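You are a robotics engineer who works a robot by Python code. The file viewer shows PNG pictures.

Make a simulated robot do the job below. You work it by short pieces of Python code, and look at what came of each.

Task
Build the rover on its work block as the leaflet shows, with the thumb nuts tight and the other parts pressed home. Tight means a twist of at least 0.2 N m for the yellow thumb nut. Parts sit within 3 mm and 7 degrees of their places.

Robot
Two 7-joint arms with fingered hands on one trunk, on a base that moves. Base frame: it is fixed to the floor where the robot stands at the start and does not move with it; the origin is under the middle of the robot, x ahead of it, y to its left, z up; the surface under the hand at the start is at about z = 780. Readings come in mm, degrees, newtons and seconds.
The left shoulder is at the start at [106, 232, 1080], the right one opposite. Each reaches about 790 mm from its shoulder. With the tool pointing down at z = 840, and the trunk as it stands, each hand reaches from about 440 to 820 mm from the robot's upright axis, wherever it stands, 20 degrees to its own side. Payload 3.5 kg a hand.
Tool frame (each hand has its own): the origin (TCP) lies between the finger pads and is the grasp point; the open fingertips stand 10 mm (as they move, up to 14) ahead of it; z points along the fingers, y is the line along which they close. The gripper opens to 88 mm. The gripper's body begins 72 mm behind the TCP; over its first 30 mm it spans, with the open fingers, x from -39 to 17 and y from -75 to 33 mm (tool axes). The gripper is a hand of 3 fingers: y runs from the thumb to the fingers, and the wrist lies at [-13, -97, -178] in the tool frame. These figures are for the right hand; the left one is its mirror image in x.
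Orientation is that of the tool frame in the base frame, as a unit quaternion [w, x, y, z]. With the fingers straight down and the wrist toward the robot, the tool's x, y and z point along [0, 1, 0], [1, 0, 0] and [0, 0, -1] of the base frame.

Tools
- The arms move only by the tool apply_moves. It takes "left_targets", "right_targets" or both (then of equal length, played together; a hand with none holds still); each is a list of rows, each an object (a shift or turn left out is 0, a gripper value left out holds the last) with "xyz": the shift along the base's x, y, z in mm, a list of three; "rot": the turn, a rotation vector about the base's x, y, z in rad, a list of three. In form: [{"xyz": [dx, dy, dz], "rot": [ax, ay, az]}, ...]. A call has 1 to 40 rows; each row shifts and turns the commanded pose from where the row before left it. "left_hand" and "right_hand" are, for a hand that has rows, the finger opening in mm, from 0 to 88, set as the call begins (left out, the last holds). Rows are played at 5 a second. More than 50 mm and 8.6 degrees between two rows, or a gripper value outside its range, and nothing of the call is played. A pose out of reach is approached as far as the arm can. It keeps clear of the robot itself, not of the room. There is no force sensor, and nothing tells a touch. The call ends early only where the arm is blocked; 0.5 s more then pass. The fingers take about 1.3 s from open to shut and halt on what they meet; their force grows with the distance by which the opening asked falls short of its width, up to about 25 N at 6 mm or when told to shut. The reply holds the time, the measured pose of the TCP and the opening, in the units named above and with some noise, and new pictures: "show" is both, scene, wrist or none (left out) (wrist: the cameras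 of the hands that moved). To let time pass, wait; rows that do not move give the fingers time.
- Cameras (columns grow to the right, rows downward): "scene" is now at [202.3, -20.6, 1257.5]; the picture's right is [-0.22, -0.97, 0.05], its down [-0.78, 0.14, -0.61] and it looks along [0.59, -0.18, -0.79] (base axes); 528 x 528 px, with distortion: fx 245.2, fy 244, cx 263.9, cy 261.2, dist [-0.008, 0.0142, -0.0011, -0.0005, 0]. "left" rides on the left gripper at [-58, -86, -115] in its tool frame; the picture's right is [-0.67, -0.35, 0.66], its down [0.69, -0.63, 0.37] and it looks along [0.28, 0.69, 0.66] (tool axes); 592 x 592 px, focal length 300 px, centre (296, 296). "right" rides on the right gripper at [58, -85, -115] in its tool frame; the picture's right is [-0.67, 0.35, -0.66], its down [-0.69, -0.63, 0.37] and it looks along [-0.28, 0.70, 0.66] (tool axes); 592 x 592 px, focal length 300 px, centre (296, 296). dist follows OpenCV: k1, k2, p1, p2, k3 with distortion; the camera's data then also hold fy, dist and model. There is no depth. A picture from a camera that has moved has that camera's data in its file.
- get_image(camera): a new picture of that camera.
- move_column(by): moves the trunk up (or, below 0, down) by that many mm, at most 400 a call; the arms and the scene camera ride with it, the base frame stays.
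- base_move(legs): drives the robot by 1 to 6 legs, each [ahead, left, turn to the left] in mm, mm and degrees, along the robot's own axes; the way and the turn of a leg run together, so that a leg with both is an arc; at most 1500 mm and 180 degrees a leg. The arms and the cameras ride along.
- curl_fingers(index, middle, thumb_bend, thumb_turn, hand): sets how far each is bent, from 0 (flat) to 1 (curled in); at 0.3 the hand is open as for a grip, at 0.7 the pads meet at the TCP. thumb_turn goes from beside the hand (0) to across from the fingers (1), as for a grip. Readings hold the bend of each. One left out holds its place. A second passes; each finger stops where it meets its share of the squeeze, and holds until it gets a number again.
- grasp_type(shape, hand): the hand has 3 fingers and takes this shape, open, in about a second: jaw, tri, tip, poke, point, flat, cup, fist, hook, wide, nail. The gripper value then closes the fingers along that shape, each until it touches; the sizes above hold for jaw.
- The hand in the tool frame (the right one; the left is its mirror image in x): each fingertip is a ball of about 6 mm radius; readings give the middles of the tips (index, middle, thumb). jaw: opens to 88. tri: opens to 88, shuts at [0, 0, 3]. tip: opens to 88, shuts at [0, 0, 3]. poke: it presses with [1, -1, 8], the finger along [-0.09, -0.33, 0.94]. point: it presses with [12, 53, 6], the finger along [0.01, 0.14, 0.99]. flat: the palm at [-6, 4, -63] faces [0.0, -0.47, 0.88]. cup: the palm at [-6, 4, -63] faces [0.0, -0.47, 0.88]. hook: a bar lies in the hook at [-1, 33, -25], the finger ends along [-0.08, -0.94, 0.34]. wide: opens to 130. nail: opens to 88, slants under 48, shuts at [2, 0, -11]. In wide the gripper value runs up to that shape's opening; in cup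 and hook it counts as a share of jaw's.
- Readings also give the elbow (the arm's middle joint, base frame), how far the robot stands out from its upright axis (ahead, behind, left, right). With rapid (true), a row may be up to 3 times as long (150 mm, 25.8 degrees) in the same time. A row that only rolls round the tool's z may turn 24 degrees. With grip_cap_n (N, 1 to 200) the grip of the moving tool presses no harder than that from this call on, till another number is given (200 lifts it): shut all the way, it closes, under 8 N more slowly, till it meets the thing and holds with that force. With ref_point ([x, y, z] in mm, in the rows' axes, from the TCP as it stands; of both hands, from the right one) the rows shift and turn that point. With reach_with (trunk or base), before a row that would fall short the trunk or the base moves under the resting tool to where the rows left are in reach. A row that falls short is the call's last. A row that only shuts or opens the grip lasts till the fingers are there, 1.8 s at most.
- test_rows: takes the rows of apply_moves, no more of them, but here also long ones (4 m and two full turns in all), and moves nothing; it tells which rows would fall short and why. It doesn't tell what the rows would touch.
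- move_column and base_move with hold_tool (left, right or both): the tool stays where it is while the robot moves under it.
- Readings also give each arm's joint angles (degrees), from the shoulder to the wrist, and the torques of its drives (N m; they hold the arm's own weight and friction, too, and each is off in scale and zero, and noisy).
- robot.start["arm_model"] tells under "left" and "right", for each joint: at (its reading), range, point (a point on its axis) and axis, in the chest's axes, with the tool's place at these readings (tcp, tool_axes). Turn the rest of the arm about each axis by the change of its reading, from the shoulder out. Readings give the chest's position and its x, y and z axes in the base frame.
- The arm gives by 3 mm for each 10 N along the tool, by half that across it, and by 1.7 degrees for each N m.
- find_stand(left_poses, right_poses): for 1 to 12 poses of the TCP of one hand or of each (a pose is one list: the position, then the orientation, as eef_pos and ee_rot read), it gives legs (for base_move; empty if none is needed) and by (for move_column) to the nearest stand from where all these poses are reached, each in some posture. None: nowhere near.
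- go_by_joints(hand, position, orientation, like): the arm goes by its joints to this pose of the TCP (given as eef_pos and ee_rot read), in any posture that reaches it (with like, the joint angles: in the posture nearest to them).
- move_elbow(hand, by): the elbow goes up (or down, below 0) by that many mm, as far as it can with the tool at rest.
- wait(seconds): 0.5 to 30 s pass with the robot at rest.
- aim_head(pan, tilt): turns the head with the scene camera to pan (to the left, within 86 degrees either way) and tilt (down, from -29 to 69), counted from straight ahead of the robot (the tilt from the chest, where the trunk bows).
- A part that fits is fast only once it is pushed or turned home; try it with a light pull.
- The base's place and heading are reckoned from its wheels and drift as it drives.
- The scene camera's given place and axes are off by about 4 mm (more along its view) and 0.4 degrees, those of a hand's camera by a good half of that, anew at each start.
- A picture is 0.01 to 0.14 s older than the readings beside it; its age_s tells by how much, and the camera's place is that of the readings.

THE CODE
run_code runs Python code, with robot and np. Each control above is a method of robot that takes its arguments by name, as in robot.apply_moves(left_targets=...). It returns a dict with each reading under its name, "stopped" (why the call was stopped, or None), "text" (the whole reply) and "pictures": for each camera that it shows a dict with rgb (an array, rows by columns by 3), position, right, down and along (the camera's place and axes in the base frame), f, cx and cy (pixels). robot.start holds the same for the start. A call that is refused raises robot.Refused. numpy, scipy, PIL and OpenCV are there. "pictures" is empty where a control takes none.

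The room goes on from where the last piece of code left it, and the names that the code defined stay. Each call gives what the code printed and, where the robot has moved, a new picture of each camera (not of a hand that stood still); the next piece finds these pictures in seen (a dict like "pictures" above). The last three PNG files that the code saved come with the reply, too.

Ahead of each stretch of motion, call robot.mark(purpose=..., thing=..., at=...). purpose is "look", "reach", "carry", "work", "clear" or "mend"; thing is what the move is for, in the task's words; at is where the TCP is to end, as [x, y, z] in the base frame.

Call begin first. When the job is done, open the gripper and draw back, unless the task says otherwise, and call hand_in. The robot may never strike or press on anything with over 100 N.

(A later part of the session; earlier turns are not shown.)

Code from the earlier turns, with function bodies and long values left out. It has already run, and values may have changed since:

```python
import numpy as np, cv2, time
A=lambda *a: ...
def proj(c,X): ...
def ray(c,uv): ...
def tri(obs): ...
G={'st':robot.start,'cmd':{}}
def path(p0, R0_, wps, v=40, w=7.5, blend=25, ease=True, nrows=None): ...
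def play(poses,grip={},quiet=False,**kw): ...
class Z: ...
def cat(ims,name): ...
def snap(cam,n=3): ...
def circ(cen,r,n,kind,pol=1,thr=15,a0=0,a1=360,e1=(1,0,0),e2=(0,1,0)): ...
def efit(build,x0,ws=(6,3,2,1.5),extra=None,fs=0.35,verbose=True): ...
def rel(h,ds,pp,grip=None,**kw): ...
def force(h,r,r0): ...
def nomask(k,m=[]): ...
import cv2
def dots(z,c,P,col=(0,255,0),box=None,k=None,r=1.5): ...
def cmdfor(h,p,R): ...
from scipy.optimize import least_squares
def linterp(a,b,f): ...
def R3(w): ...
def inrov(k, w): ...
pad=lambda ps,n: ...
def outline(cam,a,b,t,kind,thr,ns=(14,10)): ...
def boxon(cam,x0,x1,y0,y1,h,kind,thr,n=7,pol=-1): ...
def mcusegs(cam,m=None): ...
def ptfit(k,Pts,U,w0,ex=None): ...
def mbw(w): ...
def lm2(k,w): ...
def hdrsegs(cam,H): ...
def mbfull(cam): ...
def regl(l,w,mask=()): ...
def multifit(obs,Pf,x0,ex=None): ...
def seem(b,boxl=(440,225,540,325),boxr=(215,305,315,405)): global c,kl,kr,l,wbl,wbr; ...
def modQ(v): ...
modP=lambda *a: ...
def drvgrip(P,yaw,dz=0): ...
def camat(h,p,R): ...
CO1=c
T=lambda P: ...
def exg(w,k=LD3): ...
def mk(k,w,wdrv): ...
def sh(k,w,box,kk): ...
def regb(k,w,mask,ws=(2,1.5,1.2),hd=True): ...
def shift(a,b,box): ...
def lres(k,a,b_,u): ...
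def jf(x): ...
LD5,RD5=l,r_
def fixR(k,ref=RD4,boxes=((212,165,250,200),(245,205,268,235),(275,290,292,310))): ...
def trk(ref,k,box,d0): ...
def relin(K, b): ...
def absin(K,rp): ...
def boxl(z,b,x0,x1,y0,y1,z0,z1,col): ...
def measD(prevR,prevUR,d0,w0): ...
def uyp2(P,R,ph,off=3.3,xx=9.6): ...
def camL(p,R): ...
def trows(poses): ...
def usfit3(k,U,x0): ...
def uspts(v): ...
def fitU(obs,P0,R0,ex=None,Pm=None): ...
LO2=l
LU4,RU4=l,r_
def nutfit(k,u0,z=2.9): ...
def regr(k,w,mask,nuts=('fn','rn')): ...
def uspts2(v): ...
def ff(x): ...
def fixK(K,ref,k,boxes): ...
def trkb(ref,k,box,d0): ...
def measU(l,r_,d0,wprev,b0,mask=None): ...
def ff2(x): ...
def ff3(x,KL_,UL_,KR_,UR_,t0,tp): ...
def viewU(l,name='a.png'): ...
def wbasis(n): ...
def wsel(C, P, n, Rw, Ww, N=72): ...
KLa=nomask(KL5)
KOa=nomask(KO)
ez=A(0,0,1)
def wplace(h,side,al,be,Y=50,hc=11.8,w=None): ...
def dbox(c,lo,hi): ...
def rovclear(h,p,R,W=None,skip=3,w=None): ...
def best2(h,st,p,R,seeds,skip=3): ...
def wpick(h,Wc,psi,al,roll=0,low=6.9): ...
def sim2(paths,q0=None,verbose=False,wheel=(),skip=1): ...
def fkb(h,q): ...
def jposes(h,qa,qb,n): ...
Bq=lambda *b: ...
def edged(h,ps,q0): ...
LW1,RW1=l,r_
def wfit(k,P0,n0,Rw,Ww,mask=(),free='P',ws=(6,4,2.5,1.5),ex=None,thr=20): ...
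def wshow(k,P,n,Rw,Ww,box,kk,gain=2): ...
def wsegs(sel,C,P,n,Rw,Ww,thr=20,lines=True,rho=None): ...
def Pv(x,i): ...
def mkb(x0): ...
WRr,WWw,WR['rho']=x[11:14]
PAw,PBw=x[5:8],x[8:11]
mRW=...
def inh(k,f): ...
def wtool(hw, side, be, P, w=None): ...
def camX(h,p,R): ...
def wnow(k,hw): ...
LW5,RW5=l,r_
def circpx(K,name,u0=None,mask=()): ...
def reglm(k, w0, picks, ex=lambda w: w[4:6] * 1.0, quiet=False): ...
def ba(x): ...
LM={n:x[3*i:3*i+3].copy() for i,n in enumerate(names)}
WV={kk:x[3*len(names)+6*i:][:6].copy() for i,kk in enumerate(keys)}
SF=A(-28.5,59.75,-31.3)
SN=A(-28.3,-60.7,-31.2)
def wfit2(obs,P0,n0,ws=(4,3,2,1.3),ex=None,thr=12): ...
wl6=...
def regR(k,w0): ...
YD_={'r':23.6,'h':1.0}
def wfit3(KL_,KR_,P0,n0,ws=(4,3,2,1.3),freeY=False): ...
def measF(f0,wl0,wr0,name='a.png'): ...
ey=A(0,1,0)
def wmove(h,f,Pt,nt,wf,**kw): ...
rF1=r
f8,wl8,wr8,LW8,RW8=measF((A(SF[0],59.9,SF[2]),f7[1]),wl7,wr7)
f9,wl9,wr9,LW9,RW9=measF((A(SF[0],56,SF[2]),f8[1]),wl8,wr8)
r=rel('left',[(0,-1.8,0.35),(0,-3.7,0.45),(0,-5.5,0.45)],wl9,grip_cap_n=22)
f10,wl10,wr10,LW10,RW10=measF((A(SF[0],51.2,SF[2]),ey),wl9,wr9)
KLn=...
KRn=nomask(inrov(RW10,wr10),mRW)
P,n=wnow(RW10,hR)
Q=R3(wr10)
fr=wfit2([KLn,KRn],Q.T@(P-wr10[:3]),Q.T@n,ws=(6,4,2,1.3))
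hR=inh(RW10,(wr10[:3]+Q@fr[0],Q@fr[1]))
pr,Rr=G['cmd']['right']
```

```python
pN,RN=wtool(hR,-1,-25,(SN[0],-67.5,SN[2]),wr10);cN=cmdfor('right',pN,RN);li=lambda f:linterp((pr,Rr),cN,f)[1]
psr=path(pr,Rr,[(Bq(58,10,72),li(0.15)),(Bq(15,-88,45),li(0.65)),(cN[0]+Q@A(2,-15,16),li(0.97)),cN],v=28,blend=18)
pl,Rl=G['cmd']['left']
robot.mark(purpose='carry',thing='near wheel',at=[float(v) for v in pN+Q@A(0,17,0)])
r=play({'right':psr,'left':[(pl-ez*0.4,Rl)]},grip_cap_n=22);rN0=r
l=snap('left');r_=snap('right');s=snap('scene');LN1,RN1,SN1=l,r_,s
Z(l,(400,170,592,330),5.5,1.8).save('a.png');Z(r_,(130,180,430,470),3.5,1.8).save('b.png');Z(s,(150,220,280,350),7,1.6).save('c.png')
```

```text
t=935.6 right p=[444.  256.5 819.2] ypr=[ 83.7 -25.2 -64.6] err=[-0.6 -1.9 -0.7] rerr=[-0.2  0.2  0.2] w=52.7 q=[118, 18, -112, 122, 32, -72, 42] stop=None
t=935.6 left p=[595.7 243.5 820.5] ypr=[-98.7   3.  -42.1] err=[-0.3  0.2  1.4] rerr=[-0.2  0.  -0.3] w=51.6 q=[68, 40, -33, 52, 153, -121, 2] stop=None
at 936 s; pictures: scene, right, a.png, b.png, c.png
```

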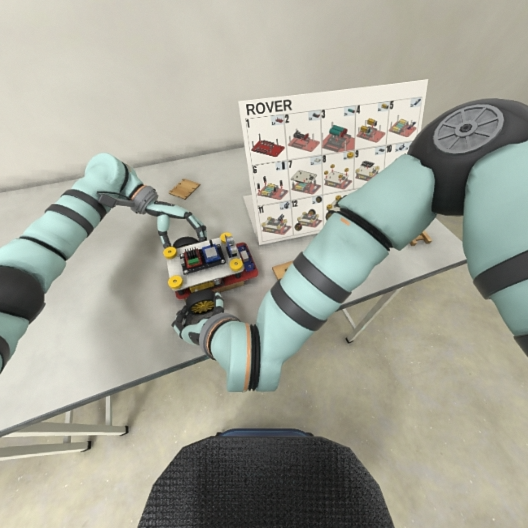

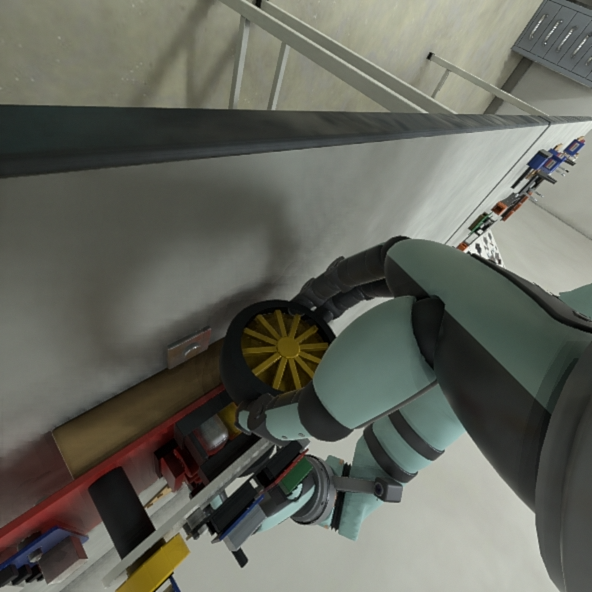

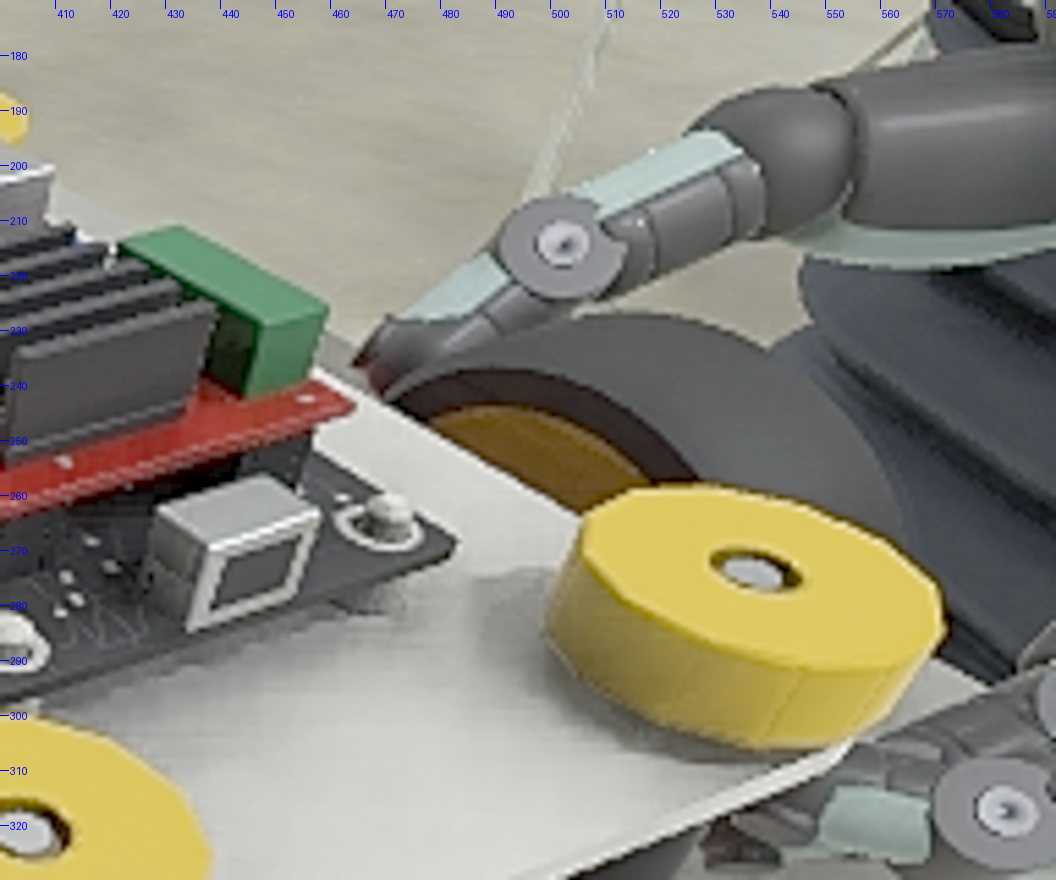

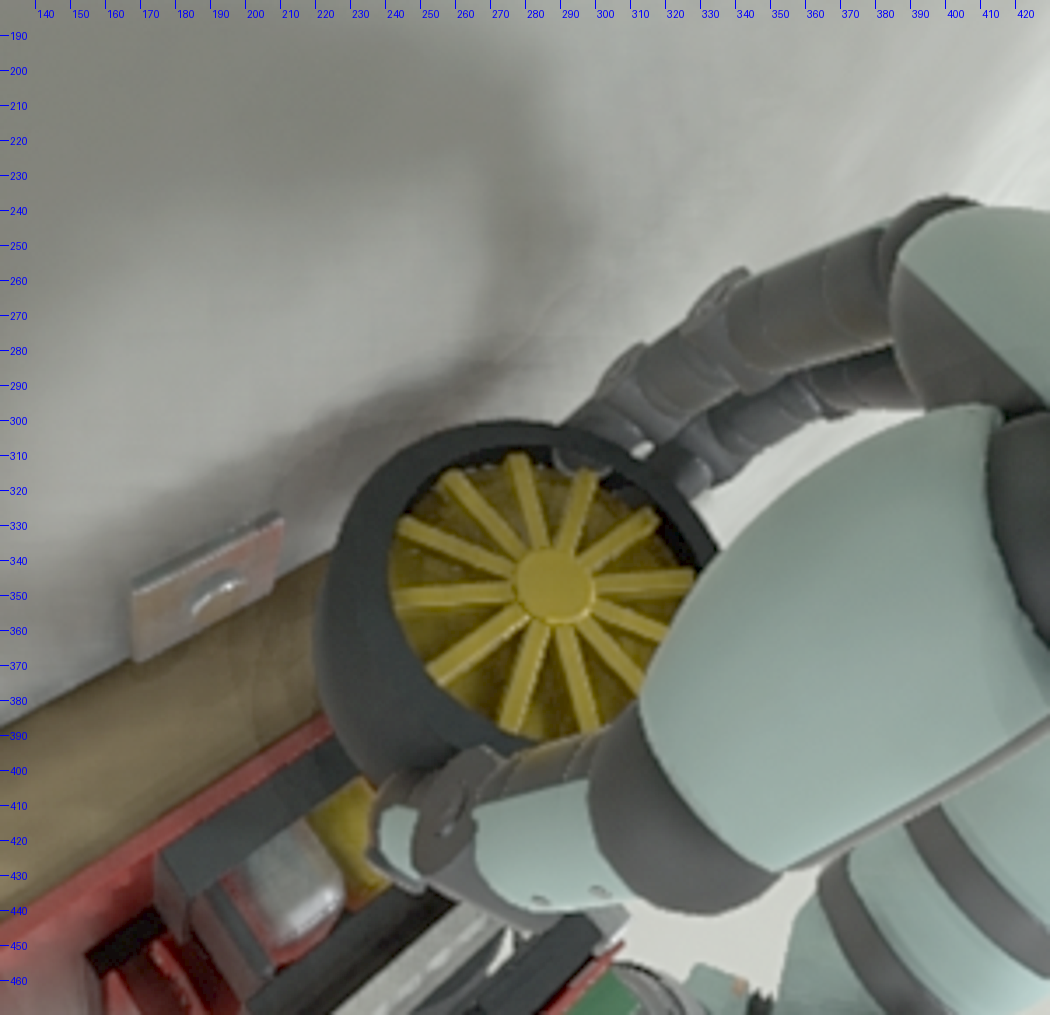

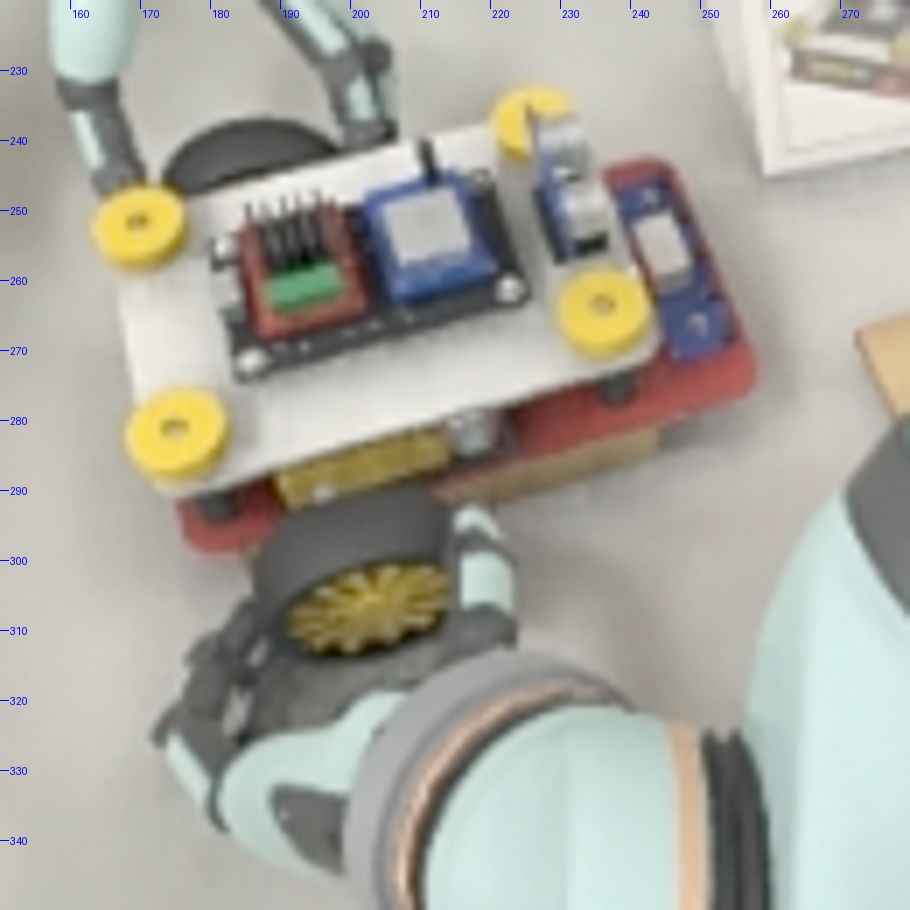

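```python
wl11=reglm(LN1,wl10,{n:None for n in('rn','rf','ff','b','d')},ex=lambda w:(w[4:6]-wl6[4:6])*1.5)[0];KL11=inrov(LN1,wl11)
Z(RN1,(60,390,340,592),5,2.0).save('a.png')
KU4=inrov(RU4,WV['RU4']);KC=inrov(CO1,WV['CO1']);KO=inrov(LO2,WV['LO2']);KW5=inrov(LW5,WV['LW5']);KRW5=inrov(RW5,WV['RW5']);KD5=inrov(LD5,WV['LD5'])
Z(RU4,(165,350,355,545),6,1.8).save('b.png')
```

```text
ptfit [526.78 222.62 849.65 -97.48   0.23   0.03] 0.22
at 936 s; pictures: a.png, b.png
```

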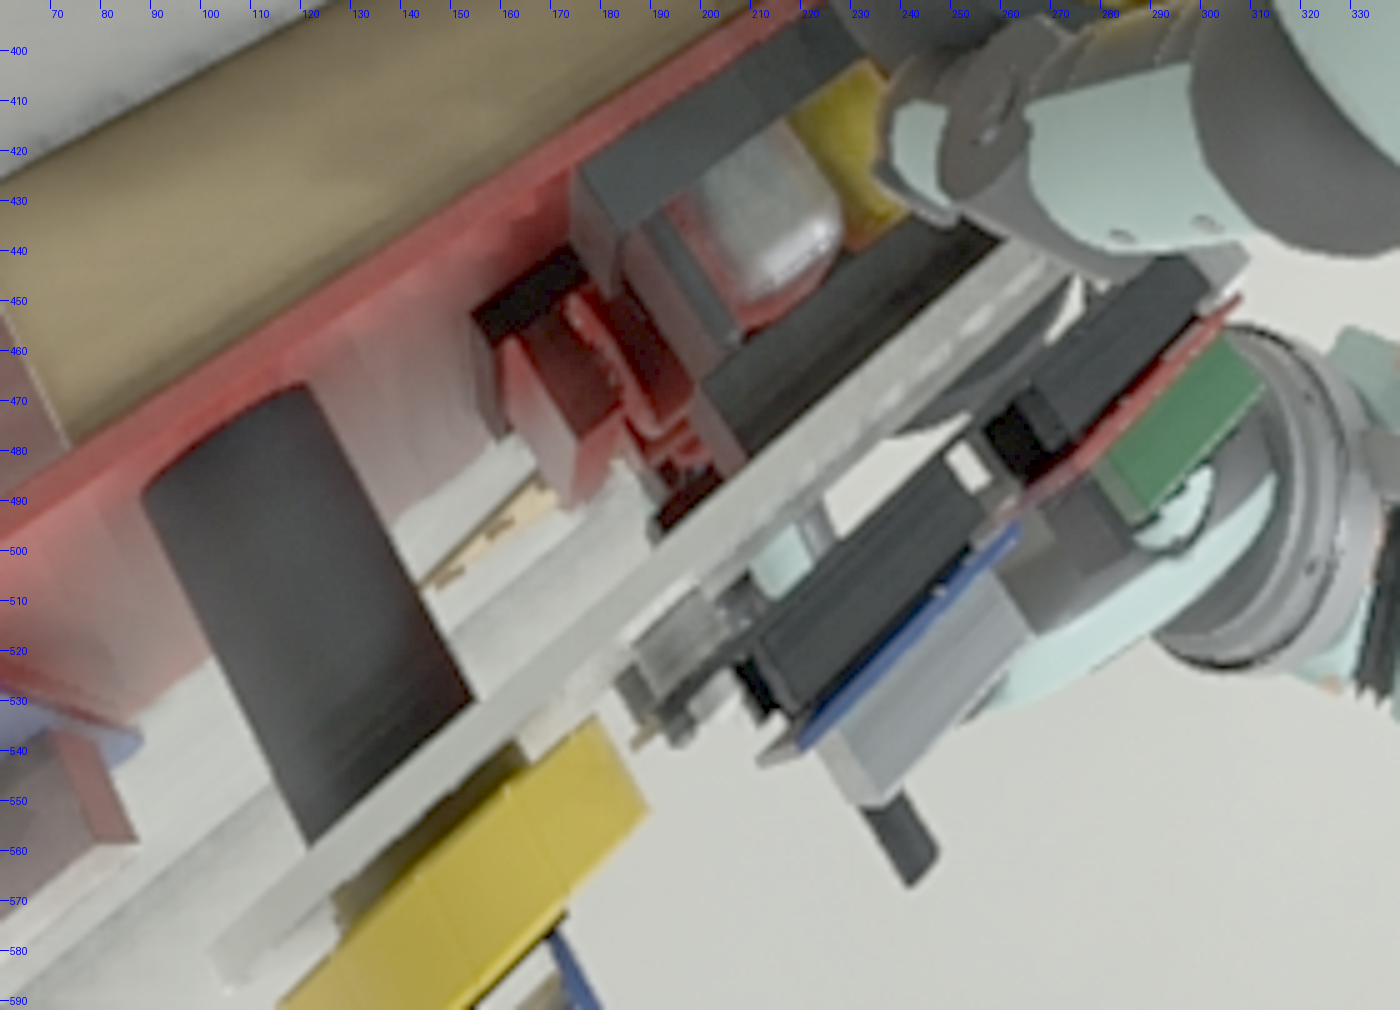

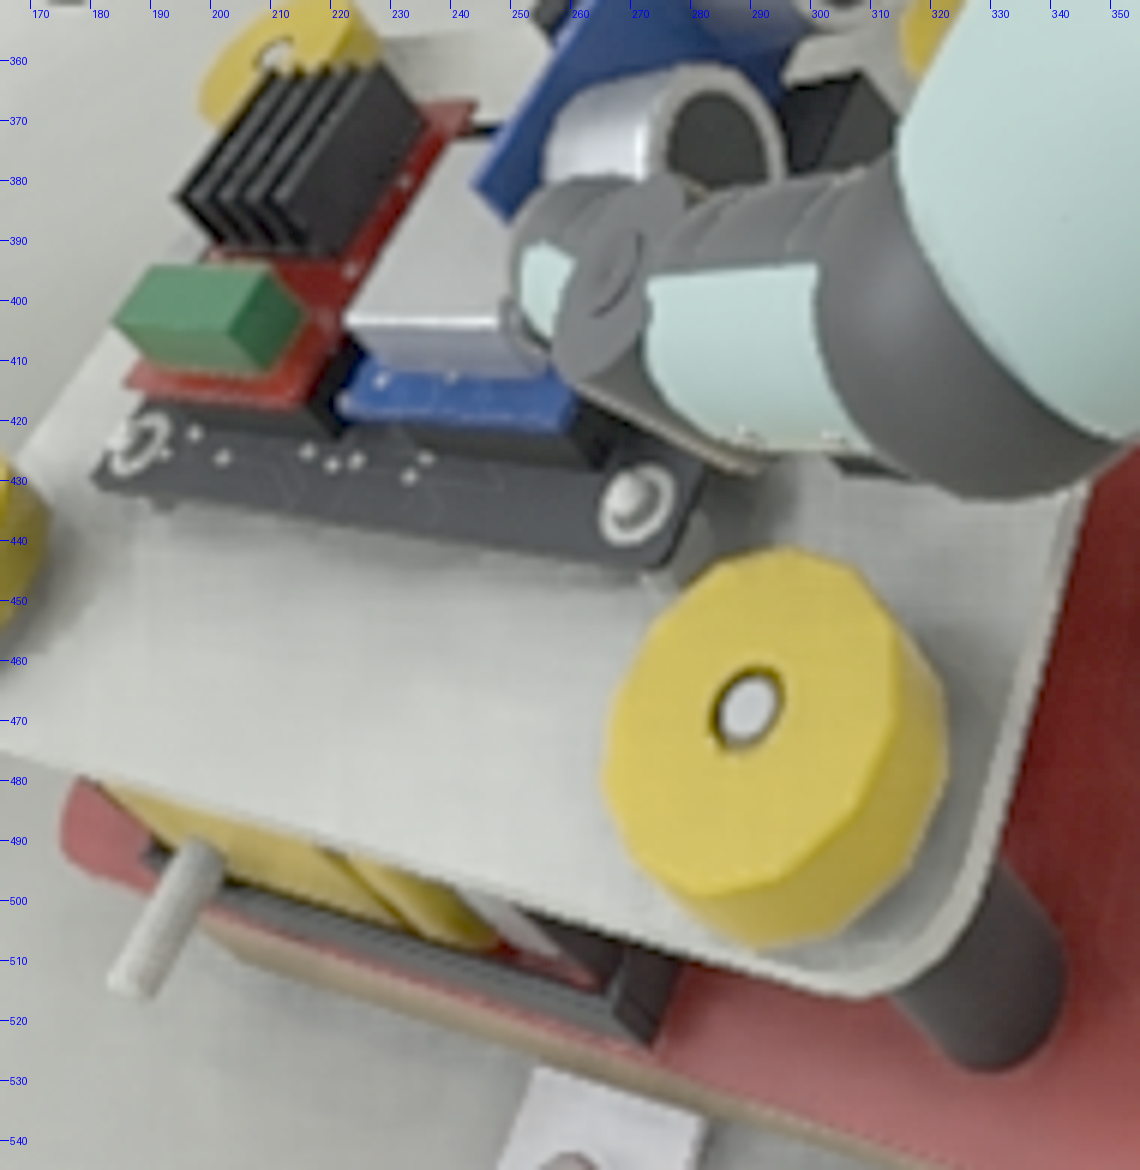

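```python
cat([Z(LO2,(330,268,435,392),8,1.7,ticks=5).im,Z(RU4,(178,385,270,430),10,1.7,ticks=5).im],'a.png')
cat([Z(LN1,(335,175,470,260),8,1.7,ticks=5).im,Z(RN1,(205,440,325,575),7,2.0,ticks=5).im],'b.png')
cat([Z(CO1,(200,195,260,320),8,2.0,ticks=5).im,Z(RU4,(245,495,295,535),12,2.2,ticks=5).im,Z(RN1,(160,405,215,465),12,2.2,ticks=5).im],'c.png')
```

```text
at 936 s; pictures: a.png, b.png, c.png
```

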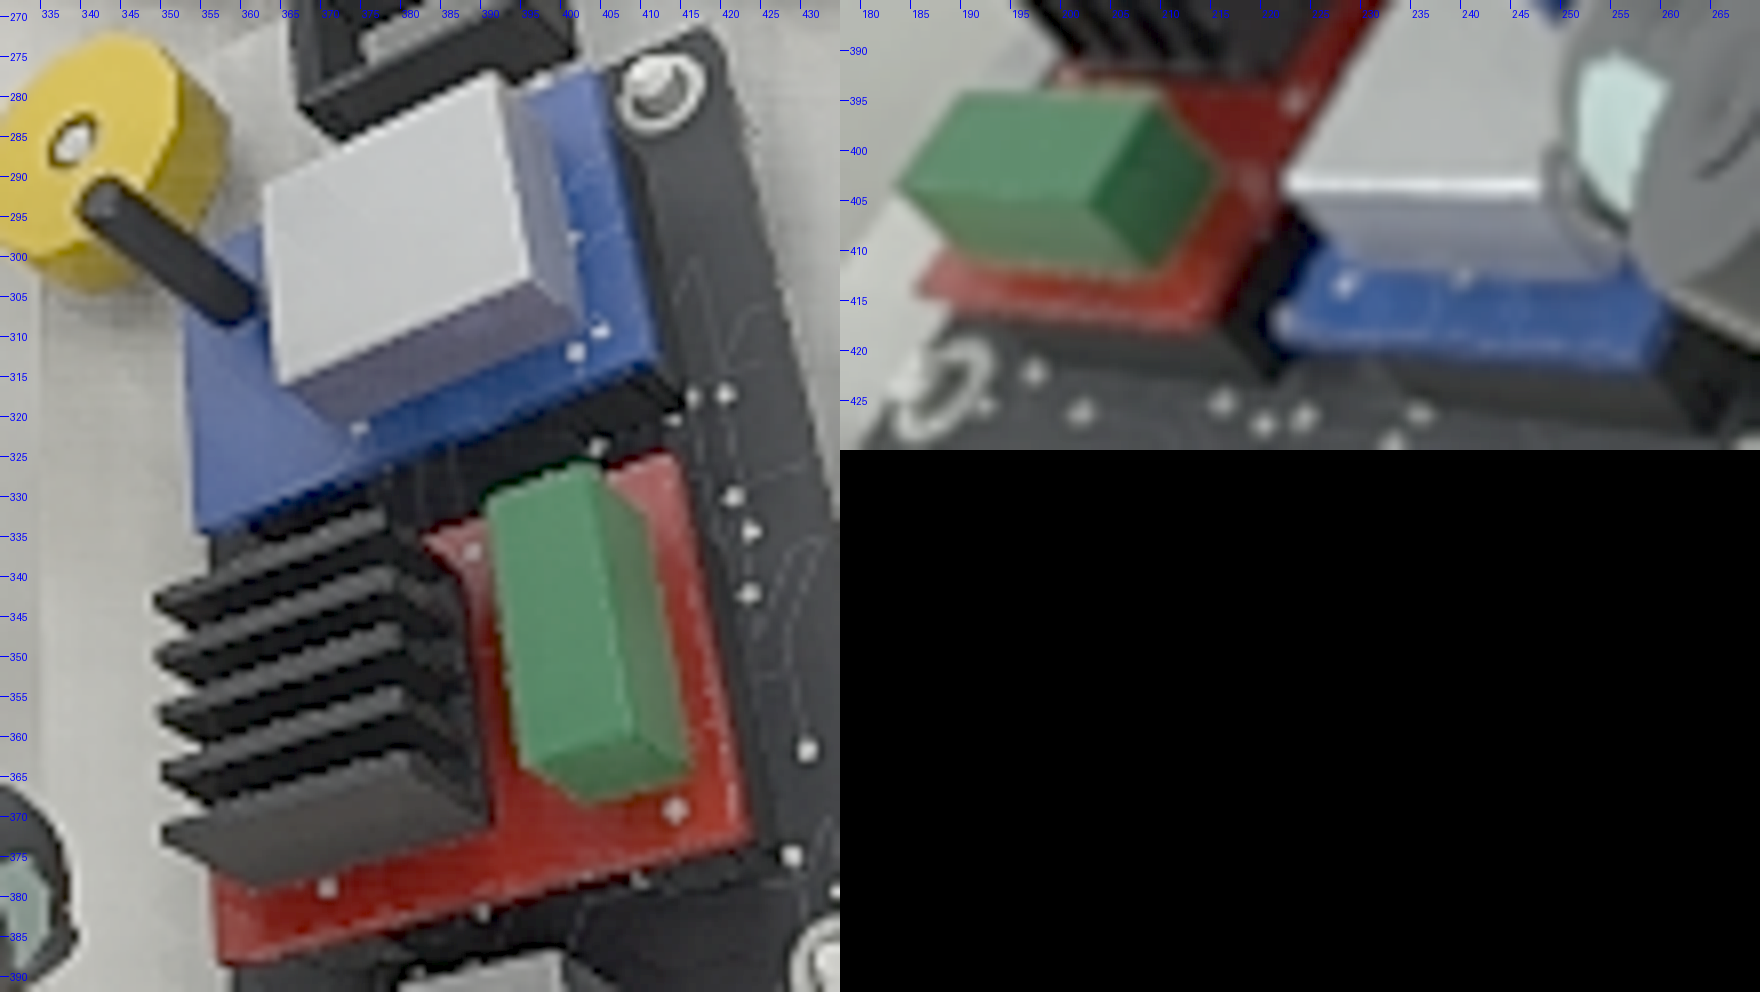

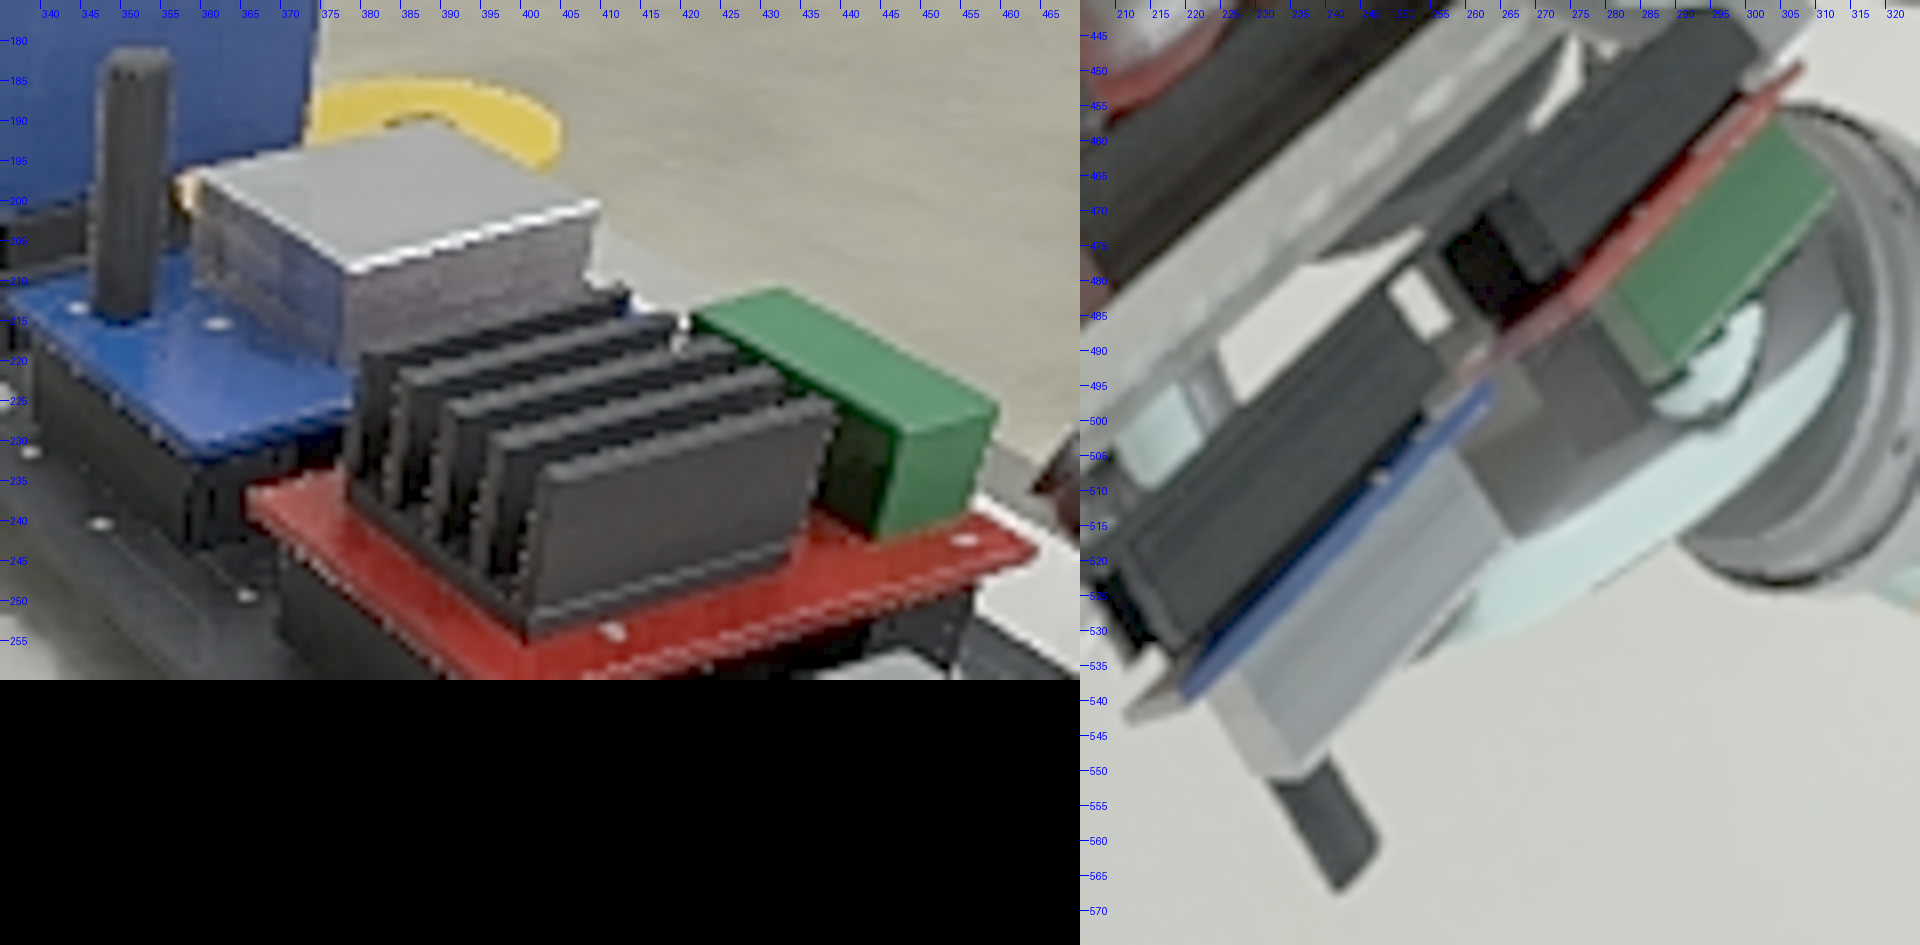

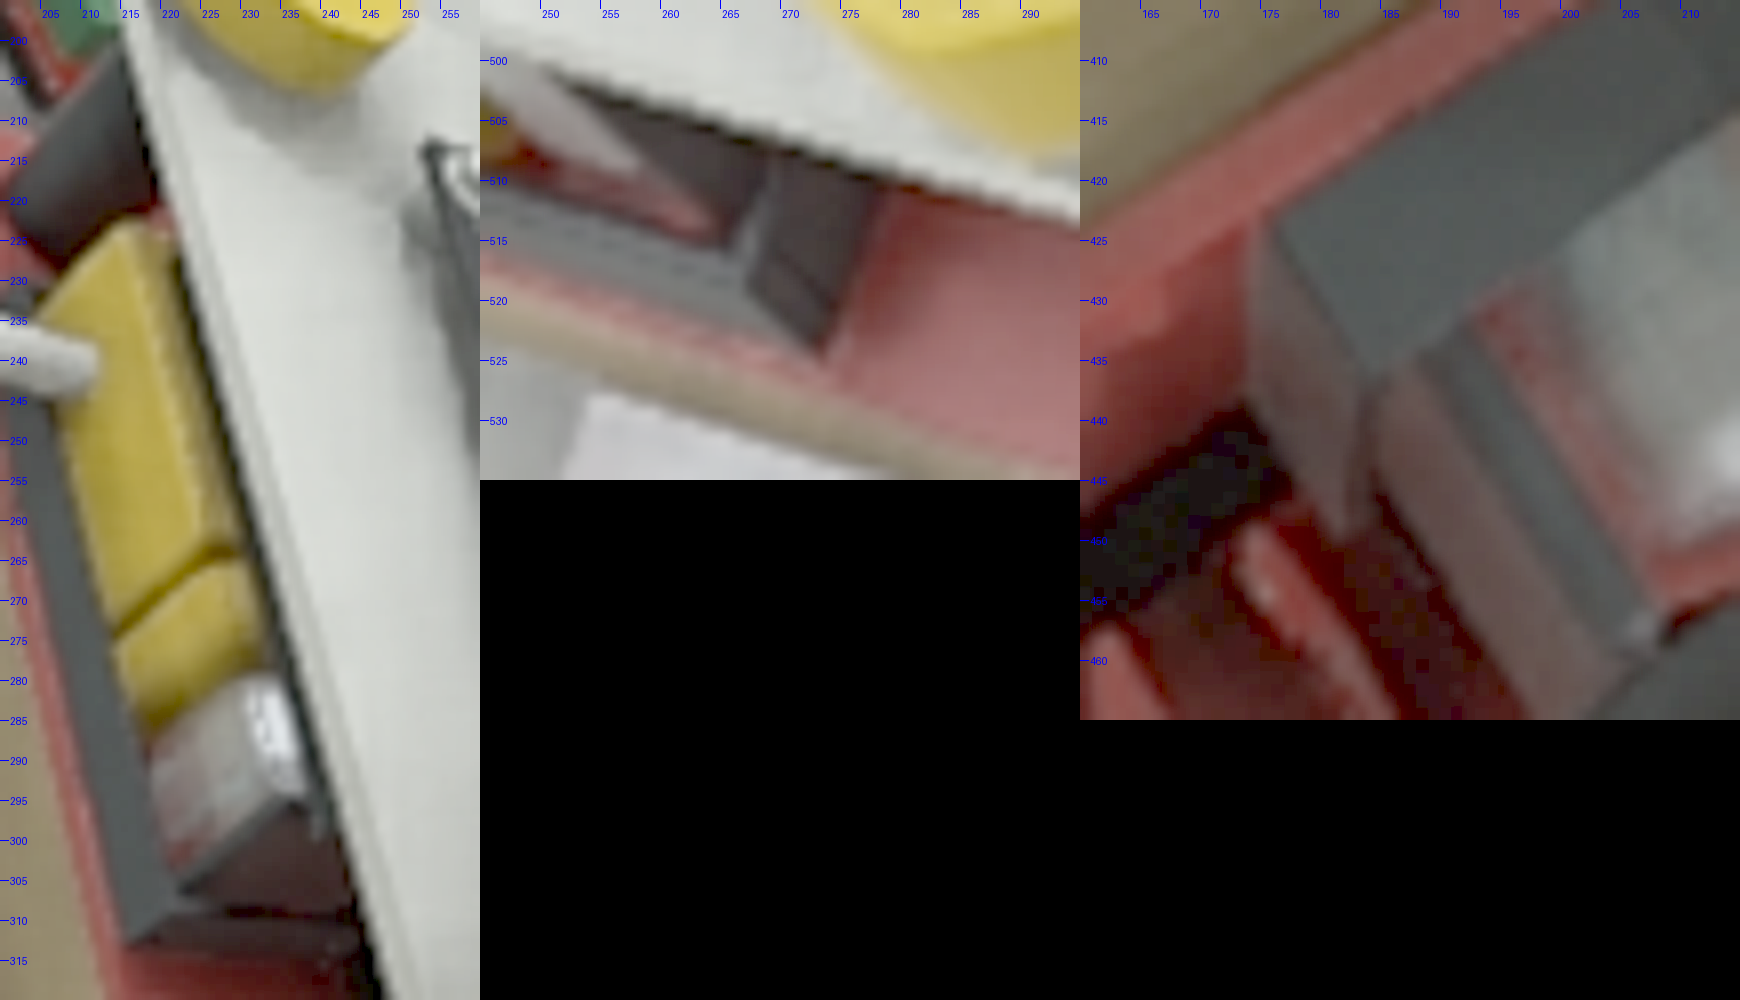

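```python
OB={'gnr':[(KO,(409.5,359.7)),(KU4,(183.3,403.5)),(KL11,(460,225.7))],'gnf':[(KO,(404,325.3)),(KU4,(202.7,404.7)),(KL11,(432.7,210.7))],'gnr0':[(KO,(416.5,364.8)),(KU4,(190.5,410.5)),(KL11,(456.5,238.5))],
'rnr':[(KO,(424,372.3)),(KU4,(185.3,413.7)),(KL11,(465,243))],'bnf':[(KO,(404.3,276)),(KU4,(258.3,420.3))],'bnr':[(KO,(412.3,312)),(KU4,(221.7,418.3))],
'cnr':[(KO,(396.3,302.3)),(KU4,(222,403.3)),(KL11,(410,200.3))],'cnf':[(KO,(391.7,276.5)),(KL11,(389,190.7))],'ant':[(KO,(342.7,293)),(KL11,(352.3,182.7))],
'k0':[(KU4,(273.5,524.7)),(KC,(215.5,313.3))],'k1':[(KU4,(267,518.5)),(KC,(221.3,309))]}
SLM={}
for n,ob in OB.items(): SLM[n],e=tri(ob);print(n,SLM[n].round(1),e)
UN1={'gnr':(313,467),'gnf':(289.5,493.7),'gnr0':(304.5,456.7),'rnr':(308.7,449.7),'bnf':(220.3,540.3),'bnr':(263.8,496.5),'cnr':(267.3,517.3),'cnf':(236,549),'ant':(245,563.7),'k0':(176,423),'k1':(184.3,436.3)}
def spres(K,us,rs=7.0):
    o=[];C=K['position'];c=LM['fn'][:2]
    for u,sg in us:
        d=ray(K,u)[:2];d/=np.linalg.norm(d);v=c-C[:2];o.append(((d[0]*v[1]-d[1]*v[0])-sg*rs)*1.6)
    return A(o)
SPU=[((91,494.5),1),((120,554.5),1),((123.5,471.5),-1),((152.5,525.5),-1)]
def fN(x):
    K=inrov(RN1,x[:6]);return np.r_[np.concatenate([proj(K,SLM[n])-A(u) for n,u in UN1.items()]),spres(K,SPU,x[6]),(x[3]+97.5)*0.7,x[4:6]*1.5]
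s_=least_squares(fN,np.r_[wr10,7],loss='soft_l1',f_scale=0.5);print(s_.x.round(2),s_.fun.round(1));wN1=s_.x[:6]
print((np.sqrt(np.diag(np.linalg.inv(s_.jac.T@s_.jac)))*0.4).round(2))
```

```text
gnr [-26.6 -17.6  18.5] [0.5, 0.4, 0.5]
gnf [ -7.  -17.9  18.7] [0.6, 0.6, 0.5]
gnr0 [-26.6 -17.7  11.3] [0.4, 0.4, 0.3]
rnr [-30.7 -19.9  10.2] [1.2, 0.7, 0.4]
bnf [ 33.1 -19.6  10.2] [0.6, 0.7]
bnr [  5.1 -20.5  10.5] [0.3, 0.3]
cnr [  9.2 -15.9  19. ] [0.3, 0.6, 0.7]
cnf [ 29.5 -15.5  18. ] [0.5, 0.4]
ant [24.7 13.8 29.3] [0.2, 0.2]
k0 [ 27.5 -49.1 -41.9] [0.3, 0.2]
k1 [ 27.6 -49.1 -34.7] [0.0, 0.0]
[522.9  225.14 850.94 -96.95  -0.14  -0.12   6.48] [-0.5  0.   0.3 -1.  -0.  -0.1  0.4 -0.2 -0.1  1.2  1.5 -0.7  0.1  0.3 -1.6  1.6 -0.6  0.1 -0.3  0.3 -0.5 -0.1  0.9  1.   1.   1.   0.4 -0.2 -0.2]
[0.54 0.15 0.12 0.25 0.15 0.25 0.4 ]
at 936 s; pictures: none, as the robot has not moved
```

```python
def rimseg(k,P,n,r,h,span=75,N=20,thr=12):
    a,b,n=wbasis(n);v=k['position']-P;t0=np.degrees(np.arctan2(v@b,v@a));return circ(P+n*h,r,N,'yel',1,thr,t0-span,t0+span,e1=a,e2=b)
WX2=(A(-84.77,139.96,-71.3),A(29.44,182.23,-71.3))
vv=[(KOa,WX2[0]),(KLa,WX2[1]),(nomask(LW1),PAw),(nomask(RW1),PBw)]
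RIM=efit(lambda x:[(k,[rimseg(k,P,ez,x[0],x[1])]) for k,P in vv],A(23.3,22.7),ws=(3,2,1.3))
mN_R=[[(215,440),(236,402),(262,393),(300,386),(312,365),(337,333),(325,316),(286,298),(300,280),(400,250),(400,470),(220,470)]]
mN_L=[[(440,200),(440,245),(470,245),(478,235),(500,226),(510,200)],[(440,236),(470,242),(505,264),(515,256),(545,256),(565,263),(600,290),(600,340),(440,340)],[(538,200),(600,200),(600,300),(560,265),(552,243),(538,236)]]
def fitN(KLn,kR,UN,wN0,P0,n0,mL_=mN_L,ws=(4,3,2,1.3),wl_=1.0):
    a,b,n0=wbasis(n0);KLn=nomask(KLn,mL_)
    def un(x):
        n=n0+a*x[3]/57.3+b*x[4]/57.3;return P0+x[:3],n/np.linalg.norm(n),WRr,WWw
    def bl(x,sls):
        P,n,_,_=un(x);aa,bb,n=wbasis(n);K=nomask(inrov(kR,wN0+x[5:]),mN_R)
        return [(KLn,wsegs(sls[0],KLn['position'],*un(x),thr=10)+[circ(P+n*YD_['h'],YD_['r'],120,'yel',1,10,e1=aa,e2=bb)]),(K,wsegs(sls[1],K['position'],*un(x),thr=10)+[rimseg(K,P,n,*RIM)])]
    def ex(x):
        w=wN0+x[5:];K=inrov(kR,w);r=np.concatenate([proj(K,SLM[n])-A(u) for n,u in UN.items()]);r=np.sign(r)*0.6*np.sqrt(np.log1p((r/0.6)**2))
        return np.r_[r*wl_,(w[3]+97.3)*0.5,w[4:6]*1.0,x[3:5]*0.02]
    x=np.zeros(11)
    for w_ in (ws[:2],ws[2:]):
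        sls=[wsel(k['position'],*un(x),N=N_) for k,N_ in ((KLn,144),(inrov(kR,wN0+x[5:]),96))]
        x=efit(lambda x:bl(x,sls),x,ws=w_,extra=ex,verbose=w_==ws[2:])
    f=un(x);w=wN0+x[5:];print('wheel P',f[0].round(2),'n',np.degrees(f[1][[0,2]]).round(1),'w',w.round(2),'counts',[int(e[2].sum()) for e in G['E']])
    zl=wshow(KLn,*f,(455,205,580,295),8,2.2);K=inrov(kR,w);zr=wshow(K,*f,(205,285,355,435),5,2.2)
    aa,bb,n=wbasis(f[1]);dots(zl,KLn,circ(f[0]+n*YD_['h'],YD_['r'],120,'yel',e1=aa,e2=bb)[0],(0,255,0),box=(455,205),k=8,r=1);dots(zr,K,rimseg(K,f[0],n,*RIM)[0],(0,255,0),box=(205,285),k=5,r=1);zr.dot(f[0]+n*21.7)
    cat([zl.im,zr.im],'a.png');return f,w
P,n=wnow(RN1,hR);Q=R3(wN1);print(Q.T@(P-wN1[:3]),Q.T@n)
fn1,wN1b=fitN(KL11,RN1,UN1,wN1,Q.T@(P-wN1[:3]),Q.T@n,ws=(5,3,2,1.3))
```

```text
fit [22.53 22.65] n 79 / 80 med 0.07 sd [0.04 0.06]
[-23.34 -65.91 -31.93] [ 0.01 -1.    0.  ]
fit [ 0.78 -1.   -1.13  2.78 -0.11  1.    0.27  0.17  0.07  0.19  0.47] n 81 / 388 med 0.16 sd [0.13 0.19 0.09 0.22 0.28 0.25 0.1  0.08 0.16 0.11 0.13]
wheel P [-22.56 -66.92 -33.05] n [0.4 2.8] w [523.9  225.41 851.11 -96.88   0.04   0.34] counts [41, 40]
at 936 s; pictures: a.png
```

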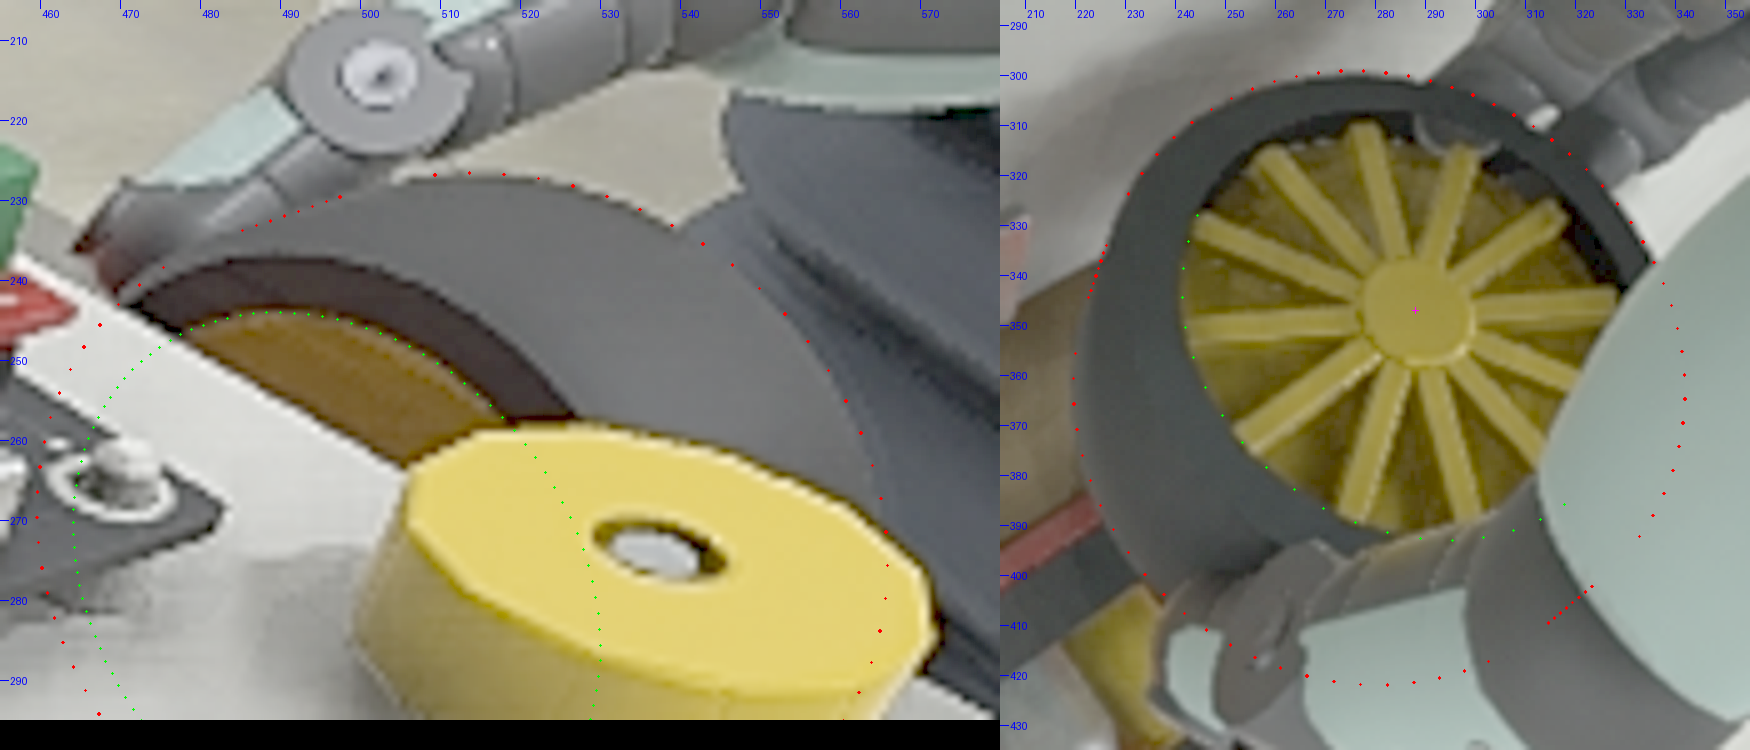

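```python
r=wmove('right',fn1,(SN[0],-62.2,SN[2]),-ey,wN1b,v=5,w=3,grip_cap_n=22);rN1=r
def trackpts(ref,k,U_,pred,hw=9):
    g=lambda c:np.float32(c['rgb']).sum(2);Ga,Gb=g(ref),g(k);o={}
    for n,u in U_.items():
        x0,y0=int(u[0])-hw,int(u[1])-hw;M=np.float32([[1,0,x0+pred[n][0]-u[0]],[0,1,y0+pred[n][1]-u[1]]])
        try:
            cc,M=cv2.findTransformECC(np.ascontiguousarray(Ga[y0:y0+2*hw,x0:x0+2*hw]),Gb,M,cv2.MOTION_TRANSLATION,(3,100,1e-5),None,1)
            v=A(u)+M[:,2]-A(x0,y0)
            if cc>0.85 and np.linalg.norm(v-pred[n])<5: o[n]=v
        except Exception as e: pass
    return o
def measN(f0,wl0,wN0,mL_=None):
    l=snap('left');r_=snap('right')
    wl_=reglm(l,wl0,{n:None for n in('rn','rf','ff','b','d')},ex=lambda w:(w[4:6]-wl6[4:6])*1.5)[0];K=inrov(l,wl_)
    Kr=inrov(r_,wN0);K1=inrov(RN1,wN1b);pred={n:A(u)+proj(Kr,SLM[n])-proj(K1,SLM[n]) for n,u in UN1.items()}
    UN=trackpts(RN1,r_,UN1,pred,hw=7);print('tracked',list(UN))
    d=proj(K,f0[0])-proj(KL11,fn1[0]);dr=proj(K,LM['rn'])-proj(KL11,LM['rn'])
    m=mL_ or [(A(mN_L[0])+d).tolist(),(A(mN_L[1])+dr).tolist(),(A(mN_L[2])+A(min(d[0],0),0)+A(4,2)*0).tolist()]
    f,w=fitN(K,r_,UN,wN0,f0[0],f0[1],mL_=m);return f,wl_,w,l,r_,UN
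fn2,wl12,wN2,LN2,RN2,UN2=measN((A(SN[0],-62.2,SN[2]),-ey),wl11,wN1b)
Z(RN2,(150,390,340,592),4.5,2.0).save('b.png')
```

```text
t=936.5 right p=[450.6 262.7 820.9] ypr=[ 82.  -25.1 -67.6] err=[ 0.7 -1.  -0. ] rerr=[-0.2  0.3  0.2] w=52.7 q=[118, 16, -112, 121, 32, -76, 44] stop=None
ptfit [526.75 222.43 849.57 -97.43   0.2    0.02] 0.23
tracked ['bnf', 'cnr', 'cnf', 'ant', 'k0']
fit [-1.29 -1.02 -0.02  0.85  0.5   4.23  0.43  0.35  0.14 -0.34  0.1 ] n 75 / 388 med 0.15 sd [0.15 0.28 0.14 0.26 0.35 0.36 0.14 0.16 0.26 0.2  0.17]
wheel P [-29.59 -63.22 -31.22] n [-0.5  0.8] w [528.13 225.84 851.46 -96.74  -0.29   0.44] counts [37, 38]
at 937 s; pictures: scene, right, a.png, b.png
```

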